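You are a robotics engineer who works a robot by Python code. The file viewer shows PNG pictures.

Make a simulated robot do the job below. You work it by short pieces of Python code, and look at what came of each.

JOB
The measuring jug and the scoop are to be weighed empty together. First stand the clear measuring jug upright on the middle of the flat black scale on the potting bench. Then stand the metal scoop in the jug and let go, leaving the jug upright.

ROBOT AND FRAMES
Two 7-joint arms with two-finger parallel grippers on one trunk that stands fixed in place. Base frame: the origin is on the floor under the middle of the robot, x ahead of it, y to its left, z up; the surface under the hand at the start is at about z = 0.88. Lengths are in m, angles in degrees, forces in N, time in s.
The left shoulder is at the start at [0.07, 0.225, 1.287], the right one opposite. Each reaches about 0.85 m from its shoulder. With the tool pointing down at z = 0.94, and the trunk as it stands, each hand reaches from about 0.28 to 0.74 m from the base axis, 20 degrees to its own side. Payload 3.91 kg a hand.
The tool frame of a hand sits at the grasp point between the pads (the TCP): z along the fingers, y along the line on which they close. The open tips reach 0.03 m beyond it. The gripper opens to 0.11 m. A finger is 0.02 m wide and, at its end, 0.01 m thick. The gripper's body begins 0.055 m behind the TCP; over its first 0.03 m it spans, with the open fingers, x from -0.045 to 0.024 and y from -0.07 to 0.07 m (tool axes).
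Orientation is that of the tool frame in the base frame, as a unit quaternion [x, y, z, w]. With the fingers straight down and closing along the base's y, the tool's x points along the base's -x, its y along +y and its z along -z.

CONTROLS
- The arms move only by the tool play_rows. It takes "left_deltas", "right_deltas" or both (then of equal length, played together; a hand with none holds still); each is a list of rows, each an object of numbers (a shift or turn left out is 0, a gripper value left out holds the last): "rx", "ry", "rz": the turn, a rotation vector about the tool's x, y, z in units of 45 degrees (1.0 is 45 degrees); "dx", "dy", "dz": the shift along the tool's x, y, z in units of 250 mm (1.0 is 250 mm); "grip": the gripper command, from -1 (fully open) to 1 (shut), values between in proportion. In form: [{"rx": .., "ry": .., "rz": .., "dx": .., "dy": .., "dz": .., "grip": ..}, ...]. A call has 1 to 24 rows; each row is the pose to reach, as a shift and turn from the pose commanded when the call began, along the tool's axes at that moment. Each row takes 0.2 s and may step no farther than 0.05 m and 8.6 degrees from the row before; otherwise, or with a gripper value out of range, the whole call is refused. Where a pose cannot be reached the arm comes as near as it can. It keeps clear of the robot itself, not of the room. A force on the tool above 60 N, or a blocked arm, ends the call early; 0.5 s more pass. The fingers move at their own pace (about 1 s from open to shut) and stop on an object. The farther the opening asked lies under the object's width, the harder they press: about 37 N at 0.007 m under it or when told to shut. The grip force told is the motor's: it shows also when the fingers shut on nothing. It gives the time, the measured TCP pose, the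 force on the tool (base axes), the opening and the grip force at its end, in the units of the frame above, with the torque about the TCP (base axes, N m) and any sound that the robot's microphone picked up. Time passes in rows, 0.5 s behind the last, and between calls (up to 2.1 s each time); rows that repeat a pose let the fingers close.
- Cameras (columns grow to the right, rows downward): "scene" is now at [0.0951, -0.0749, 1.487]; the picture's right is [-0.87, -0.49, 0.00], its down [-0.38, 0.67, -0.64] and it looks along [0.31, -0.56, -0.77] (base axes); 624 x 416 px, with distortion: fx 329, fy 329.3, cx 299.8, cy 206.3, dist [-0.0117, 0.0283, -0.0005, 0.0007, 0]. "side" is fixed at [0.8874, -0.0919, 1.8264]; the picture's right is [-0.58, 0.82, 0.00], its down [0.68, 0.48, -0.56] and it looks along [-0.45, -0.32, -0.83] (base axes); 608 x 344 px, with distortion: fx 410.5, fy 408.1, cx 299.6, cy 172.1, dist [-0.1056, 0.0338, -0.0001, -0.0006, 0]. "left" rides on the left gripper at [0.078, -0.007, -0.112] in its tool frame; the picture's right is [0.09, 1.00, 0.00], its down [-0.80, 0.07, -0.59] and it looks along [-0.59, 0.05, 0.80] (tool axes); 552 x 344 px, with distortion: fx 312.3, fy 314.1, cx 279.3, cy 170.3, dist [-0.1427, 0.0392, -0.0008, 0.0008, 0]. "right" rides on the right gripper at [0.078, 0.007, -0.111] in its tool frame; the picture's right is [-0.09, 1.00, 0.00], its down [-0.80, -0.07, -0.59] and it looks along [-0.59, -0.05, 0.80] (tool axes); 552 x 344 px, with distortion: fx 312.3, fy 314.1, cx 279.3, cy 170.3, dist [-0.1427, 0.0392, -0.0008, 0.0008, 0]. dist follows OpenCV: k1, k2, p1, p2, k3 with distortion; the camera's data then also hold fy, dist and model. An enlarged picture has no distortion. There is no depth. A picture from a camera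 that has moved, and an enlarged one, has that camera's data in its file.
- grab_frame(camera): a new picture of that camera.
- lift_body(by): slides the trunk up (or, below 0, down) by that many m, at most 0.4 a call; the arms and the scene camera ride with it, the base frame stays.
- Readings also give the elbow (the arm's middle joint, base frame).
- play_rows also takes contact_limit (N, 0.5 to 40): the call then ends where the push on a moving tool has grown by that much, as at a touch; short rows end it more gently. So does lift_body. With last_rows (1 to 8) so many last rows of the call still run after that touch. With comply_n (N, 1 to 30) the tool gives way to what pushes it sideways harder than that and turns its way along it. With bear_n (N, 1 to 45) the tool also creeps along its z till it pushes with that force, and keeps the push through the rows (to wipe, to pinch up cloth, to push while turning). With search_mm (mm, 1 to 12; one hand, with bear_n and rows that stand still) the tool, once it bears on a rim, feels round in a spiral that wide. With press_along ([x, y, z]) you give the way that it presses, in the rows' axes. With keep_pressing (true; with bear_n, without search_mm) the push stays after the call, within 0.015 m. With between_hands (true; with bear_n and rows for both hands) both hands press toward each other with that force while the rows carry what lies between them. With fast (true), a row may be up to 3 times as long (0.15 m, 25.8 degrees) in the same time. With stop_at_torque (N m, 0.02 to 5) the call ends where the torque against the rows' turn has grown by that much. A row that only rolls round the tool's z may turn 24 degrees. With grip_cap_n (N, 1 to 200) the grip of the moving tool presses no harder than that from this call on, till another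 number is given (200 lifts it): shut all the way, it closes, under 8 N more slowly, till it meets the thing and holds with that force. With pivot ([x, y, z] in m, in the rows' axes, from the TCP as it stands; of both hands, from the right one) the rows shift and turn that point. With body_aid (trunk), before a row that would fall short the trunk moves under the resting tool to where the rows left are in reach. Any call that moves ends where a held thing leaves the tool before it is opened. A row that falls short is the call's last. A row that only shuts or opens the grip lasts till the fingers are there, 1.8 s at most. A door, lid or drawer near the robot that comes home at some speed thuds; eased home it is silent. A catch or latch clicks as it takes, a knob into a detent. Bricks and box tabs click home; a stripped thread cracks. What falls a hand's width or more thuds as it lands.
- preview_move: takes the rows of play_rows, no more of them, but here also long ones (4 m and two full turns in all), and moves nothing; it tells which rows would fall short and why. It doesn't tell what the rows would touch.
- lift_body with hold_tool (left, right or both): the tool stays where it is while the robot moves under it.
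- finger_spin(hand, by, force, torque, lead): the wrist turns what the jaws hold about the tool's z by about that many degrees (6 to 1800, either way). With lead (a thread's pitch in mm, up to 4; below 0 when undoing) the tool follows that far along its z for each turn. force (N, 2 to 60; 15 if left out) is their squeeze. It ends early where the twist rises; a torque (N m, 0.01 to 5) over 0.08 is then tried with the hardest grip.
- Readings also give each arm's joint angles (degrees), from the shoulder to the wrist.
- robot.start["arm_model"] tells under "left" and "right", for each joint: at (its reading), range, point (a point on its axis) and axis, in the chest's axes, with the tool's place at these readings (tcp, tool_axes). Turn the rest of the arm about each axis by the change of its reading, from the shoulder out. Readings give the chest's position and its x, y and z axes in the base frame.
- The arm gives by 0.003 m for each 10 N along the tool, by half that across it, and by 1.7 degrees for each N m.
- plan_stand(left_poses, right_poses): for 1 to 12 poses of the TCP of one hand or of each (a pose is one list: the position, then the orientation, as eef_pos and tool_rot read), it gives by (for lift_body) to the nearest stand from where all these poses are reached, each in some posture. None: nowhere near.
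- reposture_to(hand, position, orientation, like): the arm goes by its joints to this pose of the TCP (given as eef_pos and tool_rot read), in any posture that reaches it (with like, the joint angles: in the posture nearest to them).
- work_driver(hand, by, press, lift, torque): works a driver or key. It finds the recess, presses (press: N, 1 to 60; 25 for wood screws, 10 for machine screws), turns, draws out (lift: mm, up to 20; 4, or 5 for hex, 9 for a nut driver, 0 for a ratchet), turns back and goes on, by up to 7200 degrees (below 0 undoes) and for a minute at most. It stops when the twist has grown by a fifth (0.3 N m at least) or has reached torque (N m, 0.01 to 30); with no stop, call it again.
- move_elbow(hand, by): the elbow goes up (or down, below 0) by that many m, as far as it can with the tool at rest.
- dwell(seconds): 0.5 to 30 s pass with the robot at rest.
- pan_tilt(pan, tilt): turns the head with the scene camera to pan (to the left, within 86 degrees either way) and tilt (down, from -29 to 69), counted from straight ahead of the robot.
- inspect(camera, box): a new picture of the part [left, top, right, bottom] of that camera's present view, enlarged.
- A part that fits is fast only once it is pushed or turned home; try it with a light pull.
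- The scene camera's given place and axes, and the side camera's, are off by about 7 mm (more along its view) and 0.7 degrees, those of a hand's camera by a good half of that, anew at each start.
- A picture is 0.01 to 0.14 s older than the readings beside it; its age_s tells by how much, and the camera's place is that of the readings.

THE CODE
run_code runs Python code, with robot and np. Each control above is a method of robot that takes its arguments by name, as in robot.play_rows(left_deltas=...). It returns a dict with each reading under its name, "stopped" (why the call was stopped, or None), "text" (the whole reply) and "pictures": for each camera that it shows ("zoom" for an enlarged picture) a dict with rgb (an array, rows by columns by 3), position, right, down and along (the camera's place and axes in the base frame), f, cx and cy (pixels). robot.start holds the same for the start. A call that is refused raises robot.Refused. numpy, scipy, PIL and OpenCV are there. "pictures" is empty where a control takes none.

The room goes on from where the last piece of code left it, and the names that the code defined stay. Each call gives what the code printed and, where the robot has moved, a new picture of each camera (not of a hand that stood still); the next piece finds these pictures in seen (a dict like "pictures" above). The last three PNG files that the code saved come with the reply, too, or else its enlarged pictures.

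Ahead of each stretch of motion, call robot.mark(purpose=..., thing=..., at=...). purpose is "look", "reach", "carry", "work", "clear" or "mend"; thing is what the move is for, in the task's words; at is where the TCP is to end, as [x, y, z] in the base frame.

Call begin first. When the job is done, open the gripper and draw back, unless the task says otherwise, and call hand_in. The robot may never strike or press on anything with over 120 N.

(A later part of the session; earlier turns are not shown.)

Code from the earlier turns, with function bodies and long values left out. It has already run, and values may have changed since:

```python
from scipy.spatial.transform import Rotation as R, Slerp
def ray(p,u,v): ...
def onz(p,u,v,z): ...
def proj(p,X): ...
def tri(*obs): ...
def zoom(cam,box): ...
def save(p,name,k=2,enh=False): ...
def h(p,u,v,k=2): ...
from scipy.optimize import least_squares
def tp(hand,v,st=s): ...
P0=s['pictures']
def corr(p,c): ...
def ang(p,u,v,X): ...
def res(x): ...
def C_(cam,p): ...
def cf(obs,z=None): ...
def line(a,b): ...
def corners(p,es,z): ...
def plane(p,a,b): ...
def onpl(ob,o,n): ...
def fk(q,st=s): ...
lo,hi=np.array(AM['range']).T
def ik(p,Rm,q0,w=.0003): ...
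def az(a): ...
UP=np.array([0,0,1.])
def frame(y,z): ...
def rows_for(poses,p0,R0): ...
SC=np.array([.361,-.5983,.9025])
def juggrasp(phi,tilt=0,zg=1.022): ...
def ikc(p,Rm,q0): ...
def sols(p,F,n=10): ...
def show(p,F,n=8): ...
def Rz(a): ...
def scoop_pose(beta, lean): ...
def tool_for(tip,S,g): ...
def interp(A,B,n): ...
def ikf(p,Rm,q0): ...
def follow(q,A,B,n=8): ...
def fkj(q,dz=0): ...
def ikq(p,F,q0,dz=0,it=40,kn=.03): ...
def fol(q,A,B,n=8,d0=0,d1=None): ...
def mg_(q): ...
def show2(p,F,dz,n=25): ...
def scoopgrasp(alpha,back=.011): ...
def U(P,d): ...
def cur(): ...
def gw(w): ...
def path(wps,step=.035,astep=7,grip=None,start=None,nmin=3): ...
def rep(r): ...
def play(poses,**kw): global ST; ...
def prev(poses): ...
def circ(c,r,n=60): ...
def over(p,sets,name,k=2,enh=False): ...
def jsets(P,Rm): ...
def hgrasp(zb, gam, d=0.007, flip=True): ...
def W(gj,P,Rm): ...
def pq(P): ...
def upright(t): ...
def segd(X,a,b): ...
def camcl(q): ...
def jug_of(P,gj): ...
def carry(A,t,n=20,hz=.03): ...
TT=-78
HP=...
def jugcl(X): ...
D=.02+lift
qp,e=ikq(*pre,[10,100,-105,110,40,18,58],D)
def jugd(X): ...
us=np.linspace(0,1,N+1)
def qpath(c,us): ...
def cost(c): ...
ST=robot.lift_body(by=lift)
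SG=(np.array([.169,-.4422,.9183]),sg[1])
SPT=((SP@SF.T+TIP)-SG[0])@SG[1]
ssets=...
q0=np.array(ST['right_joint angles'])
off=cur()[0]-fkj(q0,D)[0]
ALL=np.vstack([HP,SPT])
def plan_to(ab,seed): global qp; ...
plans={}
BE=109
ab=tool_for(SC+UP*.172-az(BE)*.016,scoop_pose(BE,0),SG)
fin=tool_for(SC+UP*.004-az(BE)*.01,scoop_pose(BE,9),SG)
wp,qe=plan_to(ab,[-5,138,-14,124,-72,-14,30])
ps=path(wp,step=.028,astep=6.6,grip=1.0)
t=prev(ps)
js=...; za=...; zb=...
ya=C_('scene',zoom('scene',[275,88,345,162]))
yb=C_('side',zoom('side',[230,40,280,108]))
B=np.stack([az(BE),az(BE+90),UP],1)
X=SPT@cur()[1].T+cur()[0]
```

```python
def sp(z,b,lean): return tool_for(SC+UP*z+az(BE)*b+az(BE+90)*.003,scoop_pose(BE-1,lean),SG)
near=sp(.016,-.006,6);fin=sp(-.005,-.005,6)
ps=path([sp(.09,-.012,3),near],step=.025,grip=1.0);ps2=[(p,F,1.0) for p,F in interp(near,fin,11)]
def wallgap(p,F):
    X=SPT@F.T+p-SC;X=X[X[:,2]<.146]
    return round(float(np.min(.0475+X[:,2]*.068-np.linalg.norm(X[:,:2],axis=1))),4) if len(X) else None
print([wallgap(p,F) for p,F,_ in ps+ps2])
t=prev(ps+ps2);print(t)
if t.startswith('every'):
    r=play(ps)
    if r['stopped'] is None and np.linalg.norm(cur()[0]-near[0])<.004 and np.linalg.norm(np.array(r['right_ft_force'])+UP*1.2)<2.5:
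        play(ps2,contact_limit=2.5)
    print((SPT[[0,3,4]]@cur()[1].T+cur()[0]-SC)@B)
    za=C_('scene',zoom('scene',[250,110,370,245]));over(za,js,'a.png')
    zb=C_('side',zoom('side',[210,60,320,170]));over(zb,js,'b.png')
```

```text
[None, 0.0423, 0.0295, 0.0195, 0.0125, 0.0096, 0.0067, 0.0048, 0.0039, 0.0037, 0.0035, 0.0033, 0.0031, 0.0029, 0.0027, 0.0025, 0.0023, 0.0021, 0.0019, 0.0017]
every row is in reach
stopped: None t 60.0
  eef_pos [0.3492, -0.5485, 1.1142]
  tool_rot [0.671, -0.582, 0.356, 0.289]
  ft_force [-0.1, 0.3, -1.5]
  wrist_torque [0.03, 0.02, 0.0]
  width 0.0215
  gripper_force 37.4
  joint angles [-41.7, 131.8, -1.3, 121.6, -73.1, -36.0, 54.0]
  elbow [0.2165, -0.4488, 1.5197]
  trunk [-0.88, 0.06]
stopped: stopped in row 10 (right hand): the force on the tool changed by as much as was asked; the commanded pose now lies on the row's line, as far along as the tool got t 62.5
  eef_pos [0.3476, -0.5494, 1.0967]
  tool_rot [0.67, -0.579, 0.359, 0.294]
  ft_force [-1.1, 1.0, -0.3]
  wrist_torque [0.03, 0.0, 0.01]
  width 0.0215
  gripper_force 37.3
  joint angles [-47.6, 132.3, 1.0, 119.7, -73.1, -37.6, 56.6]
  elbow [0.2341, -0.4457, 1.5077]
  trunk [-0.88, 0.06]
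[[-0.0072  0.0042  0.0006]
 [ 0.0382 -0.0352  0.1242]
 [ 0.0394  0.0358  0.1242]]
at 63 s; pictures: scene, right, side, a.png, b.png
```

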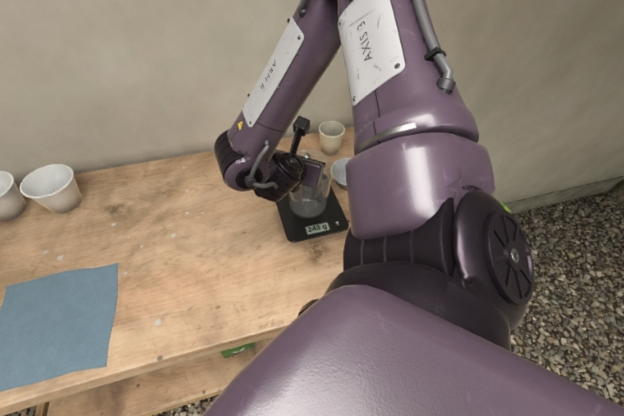

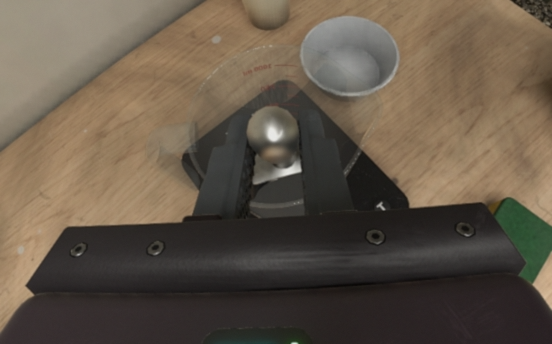

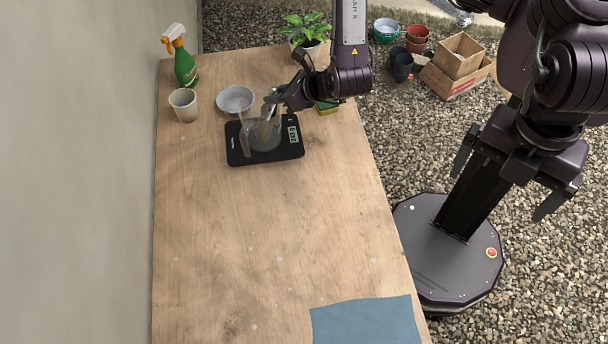

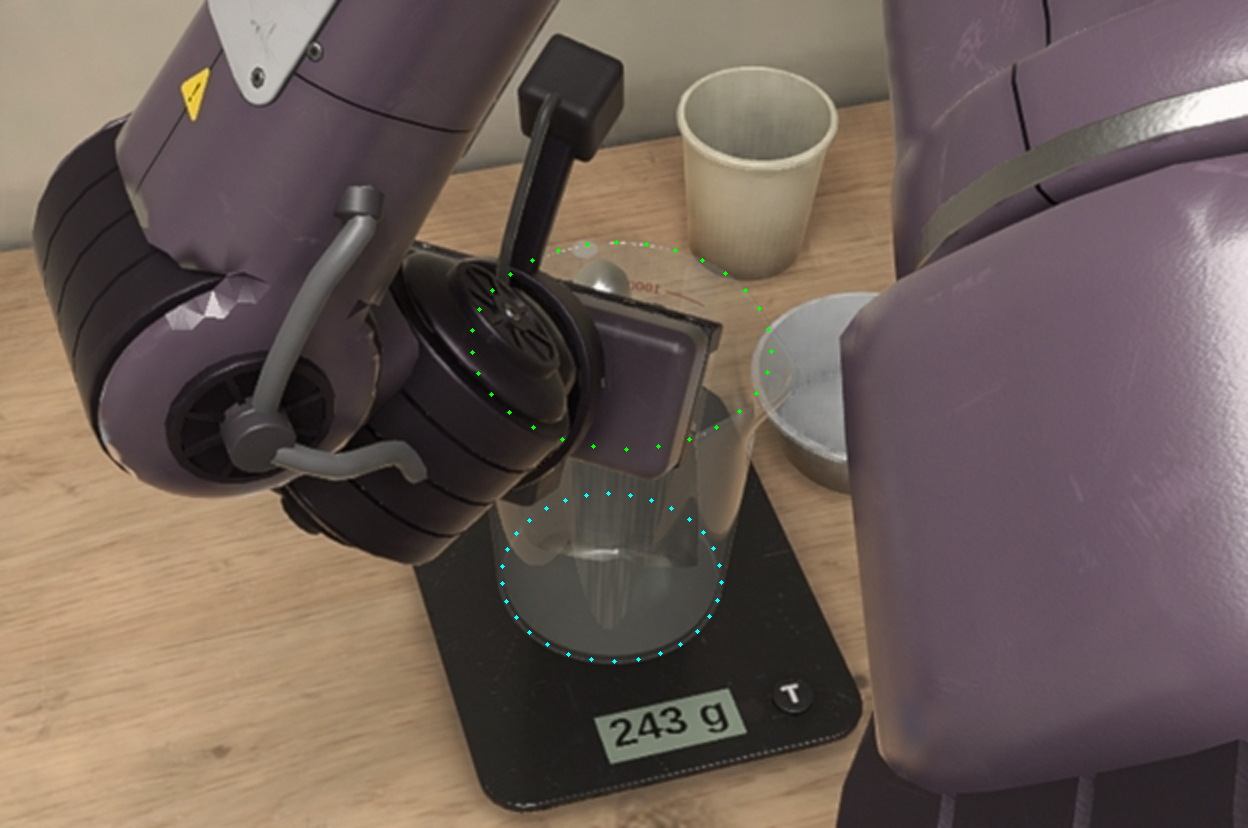

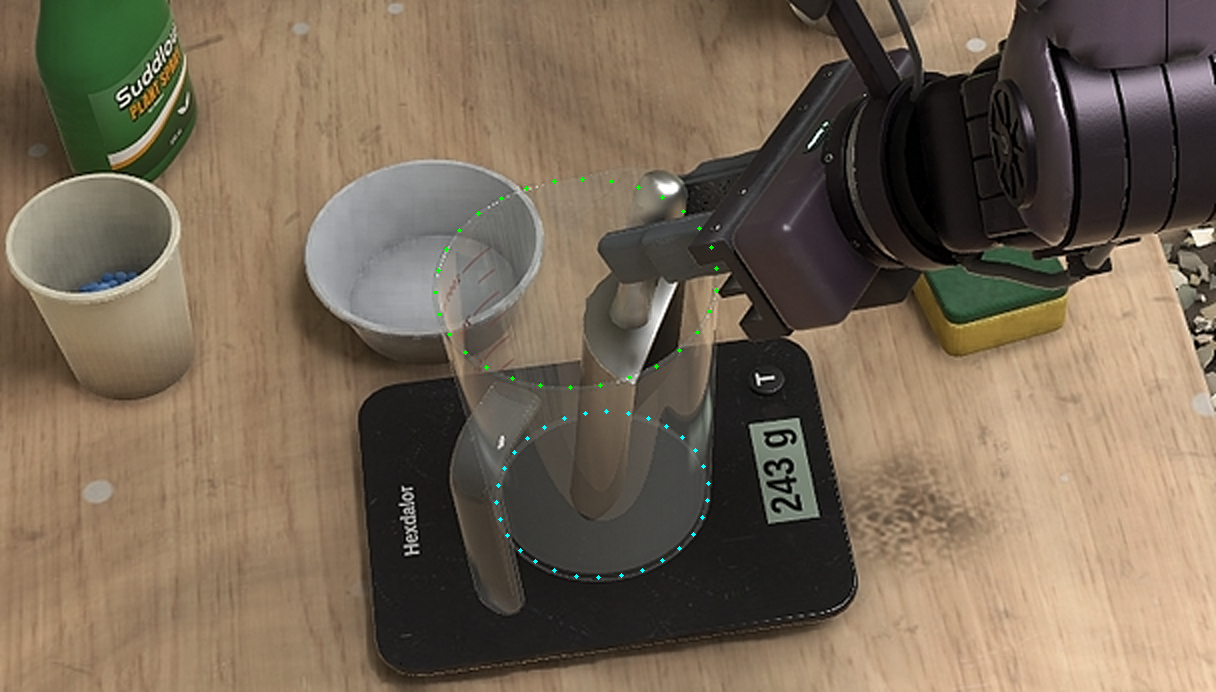

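```python
A=cur();out1=(A[0]-A[1][:,2]*.04+UP*.03,A[1]);out2=(A[0]-A[1][:,2]*.06+UP*.13+np.array([.03,.01,0]),A[1])
robot.mark(purpose='clear',thing='metal scoop',at=out2[0].tolist())
play([(*A,gw(.06))])
za=C_('right',robot.grab_frame(camera='right')['pictures']['right']);over(za,js,'a.png')
zb=C_('side',zoom('side',[210,60,320,170]));over(zb,js,'b.png')
print(prev(path([out1,out2],step=.028,grip=-1.0)))
```

```text
stopped: None t 63.5
  eef_pos [0.348, -0.5486, 1.0966]
  tool_rot [0.671, -0.58, 0.358, 0.294]
  ft_force [0.5, -0.6, -0.1]
  wrist_torque [0.01, -0.02, -0.04]
  width 0.0594
  gripper_force 0.0
  joint angles [-47.8, 132.3, 1.1, 119.6, -73.1, -37.4, 56.5]
  elbow [0.2341, -0.4457, 1.5077]
  trunk [-0.88, 0.06]
every row is in reach
at 64 s; pictures: scene, right, side, a.png, b.png
```

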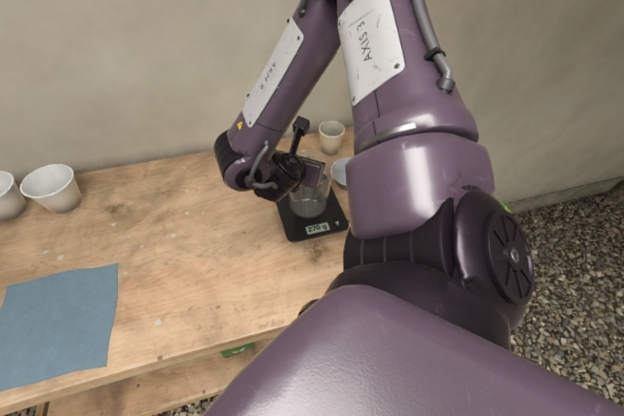

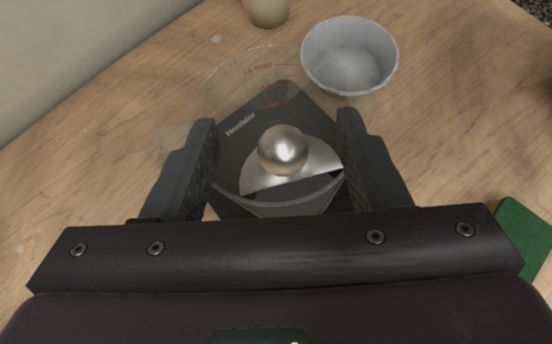

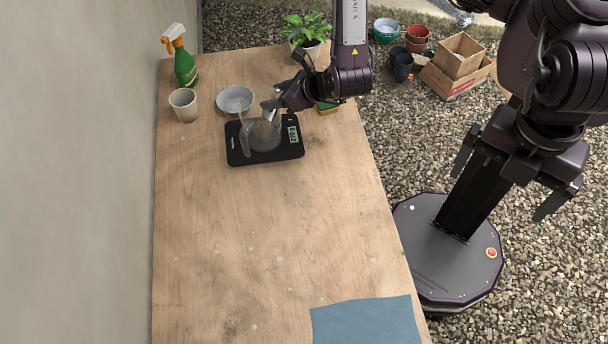

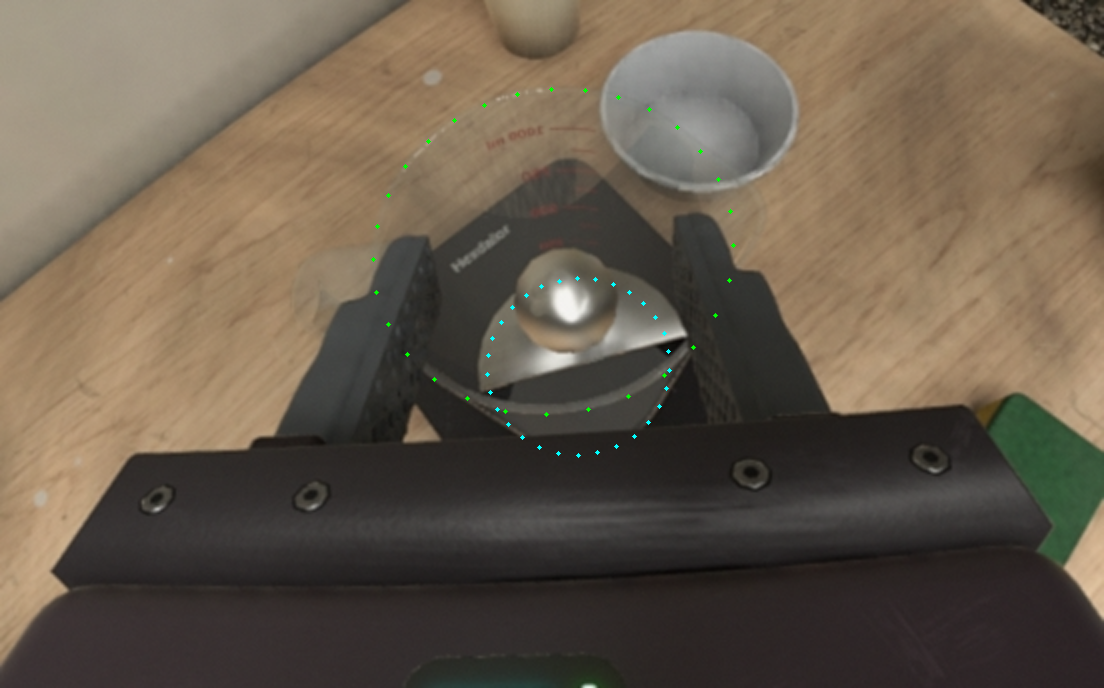

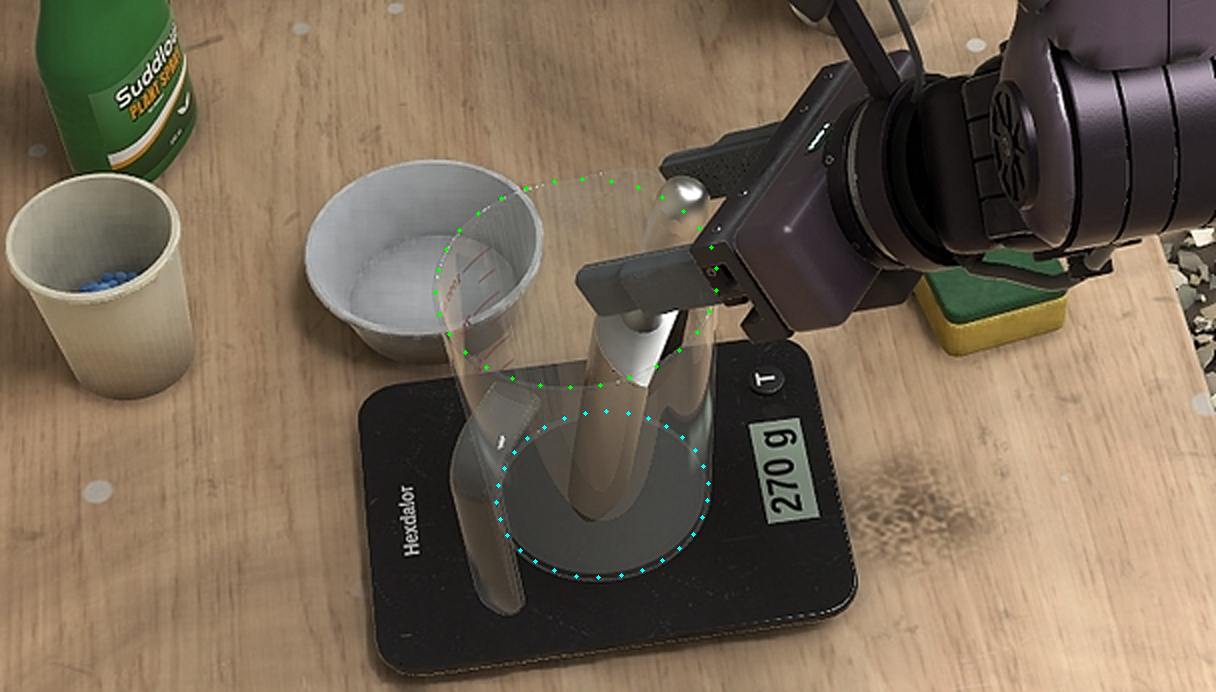

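```python
zb0=zb['rgb'].copy()
ps=path([out1,out2],step=.028,grip=-1.0)
play(ps)
za=C_('scene',zoom('scene',[250,110,370,245]));over(za,js,'a.png')
zb=C_('side',zoom('side',[210,60,320,170]));over(zb,js,'b.png')
now=robot.grab_frame(camera='side')['pictures']['side']['rgb']
save(np.hstack([P0['side']['rgb'][:,140:440],now[:,140:440]]),'c.png',2.5)
```

```text
stopped: None t 65.7
  eef_pos [0.3701, -0.4907, 1.2608]
  tool_rot [0.671, -0.578, 0.36, 0.294]
  ft_force [-0.1, 0.6, -0.2]
  wrist_torque [0.02, -0.01, 0.0]
  width 0.1093
  gripper_force 0.0
  joint angles [-18.2, 143.8, 6.3, 131.6, -84.1, -11.6, 51.6]
  elbow [0.1632, -0.4026, 1.61]
  trunk [-0.88, 0.06]
at 66 s; pictures: scene, right, side, a.png, b.png, c.png
```

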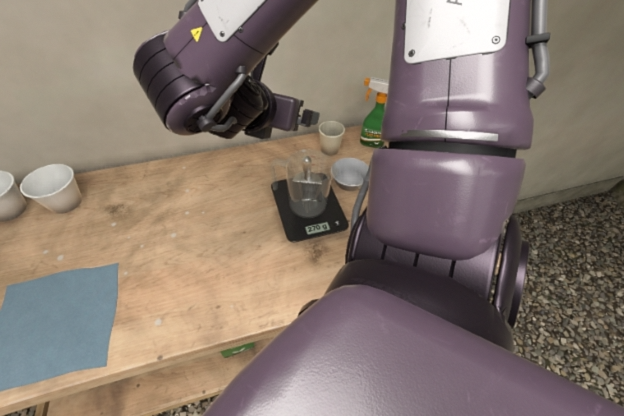

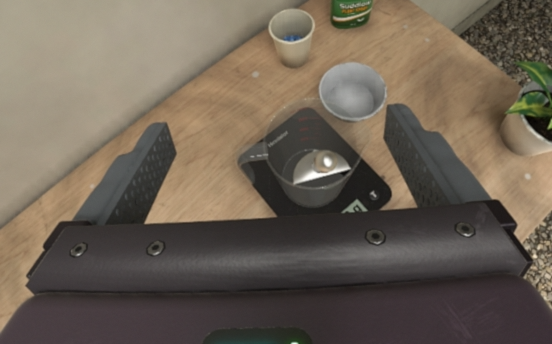

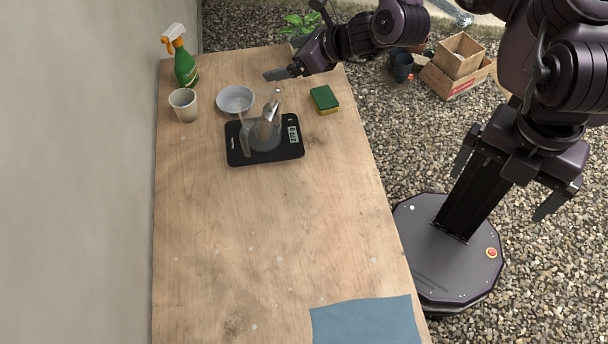

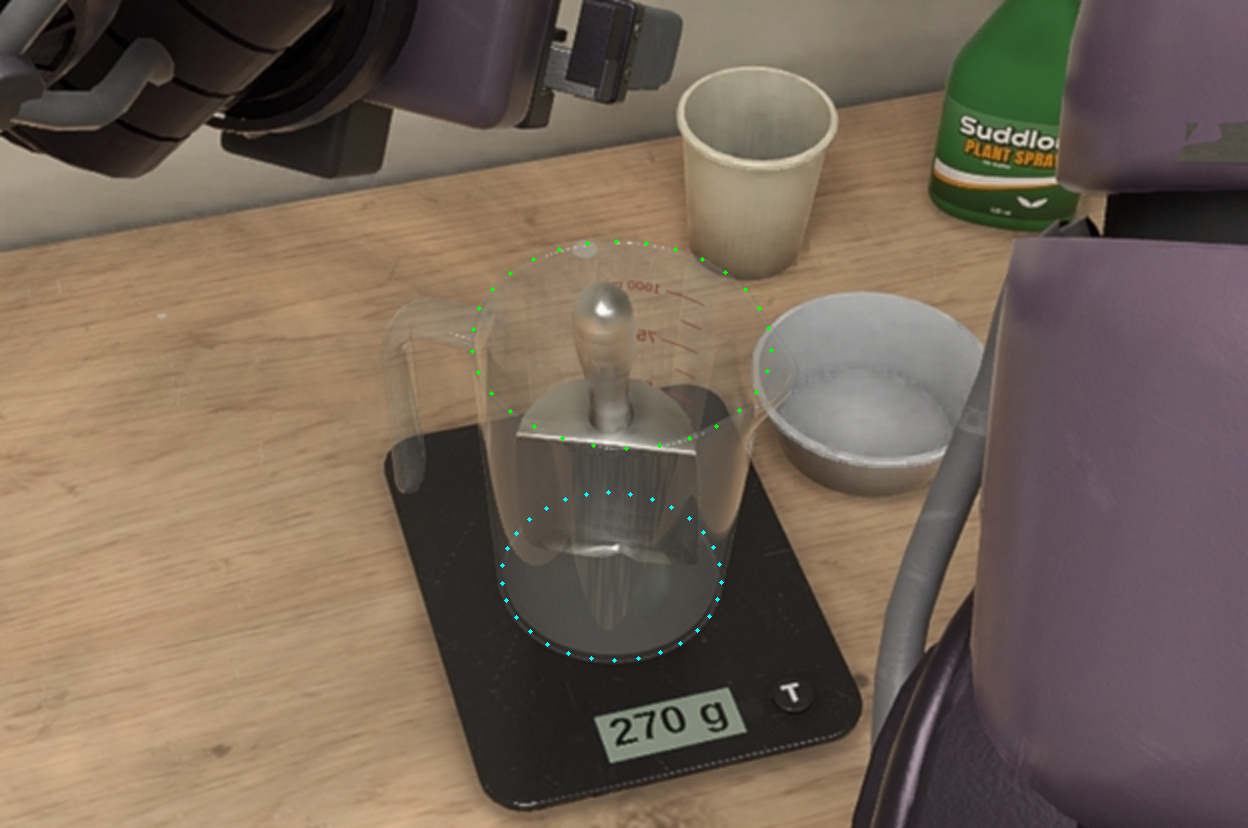

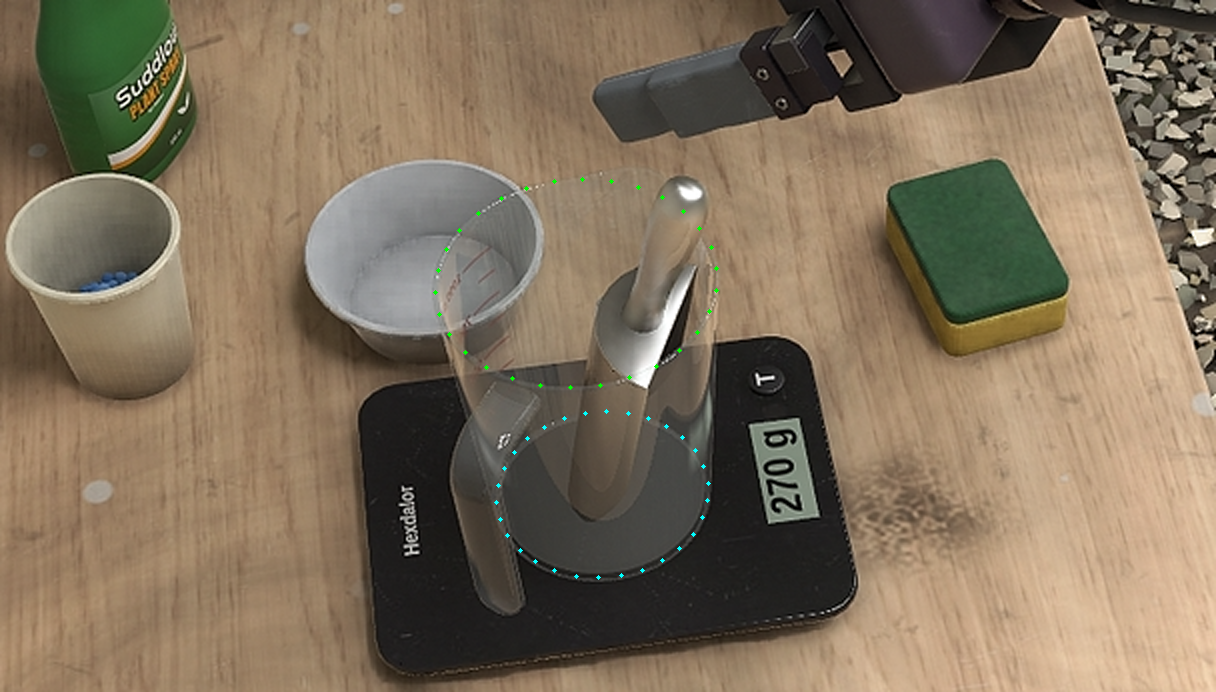

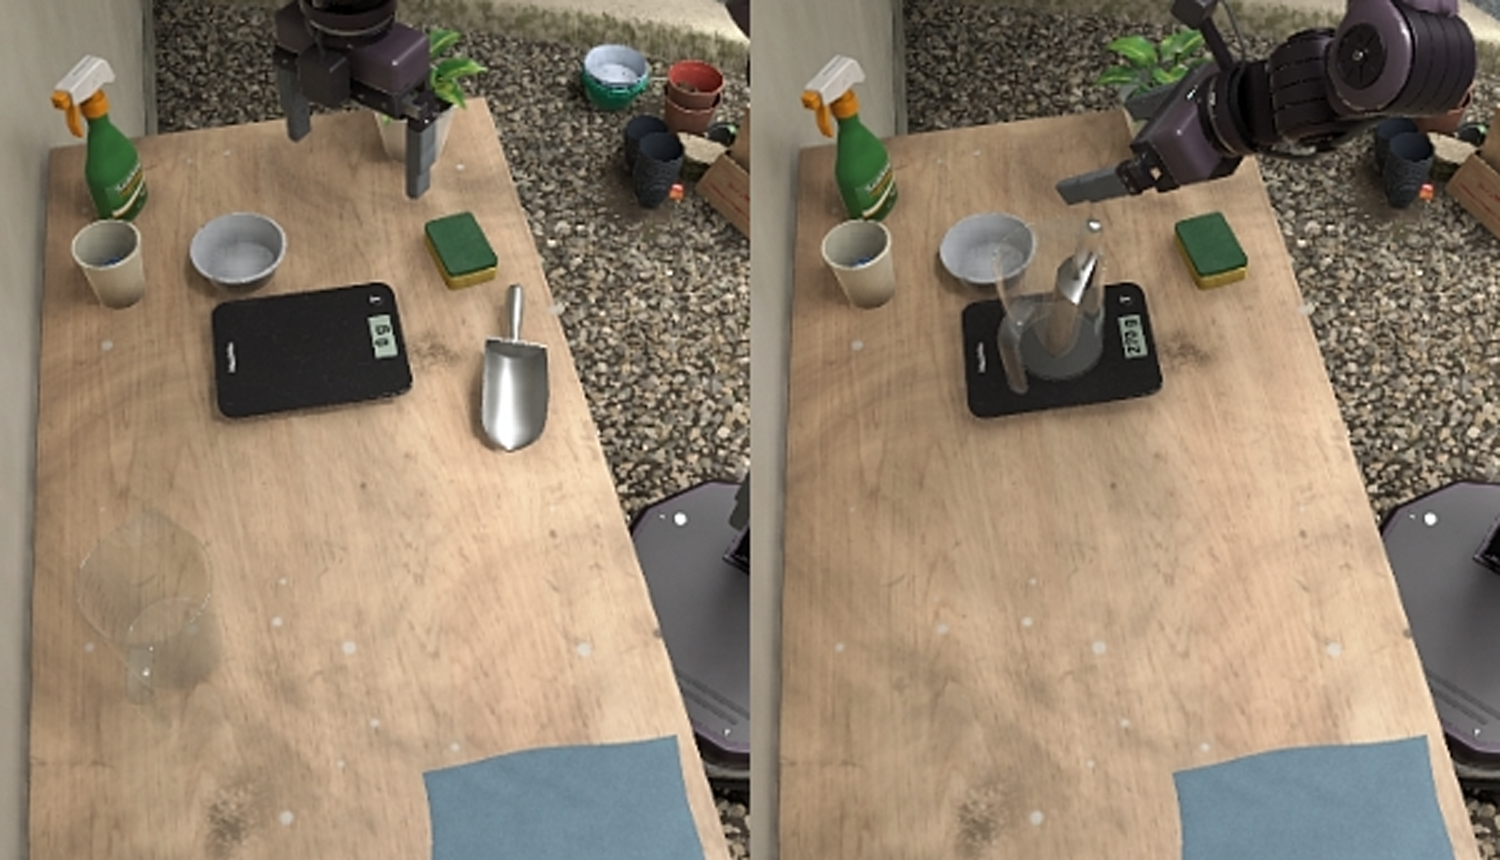

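Request:
hand_in()

```text
Handed in.
```

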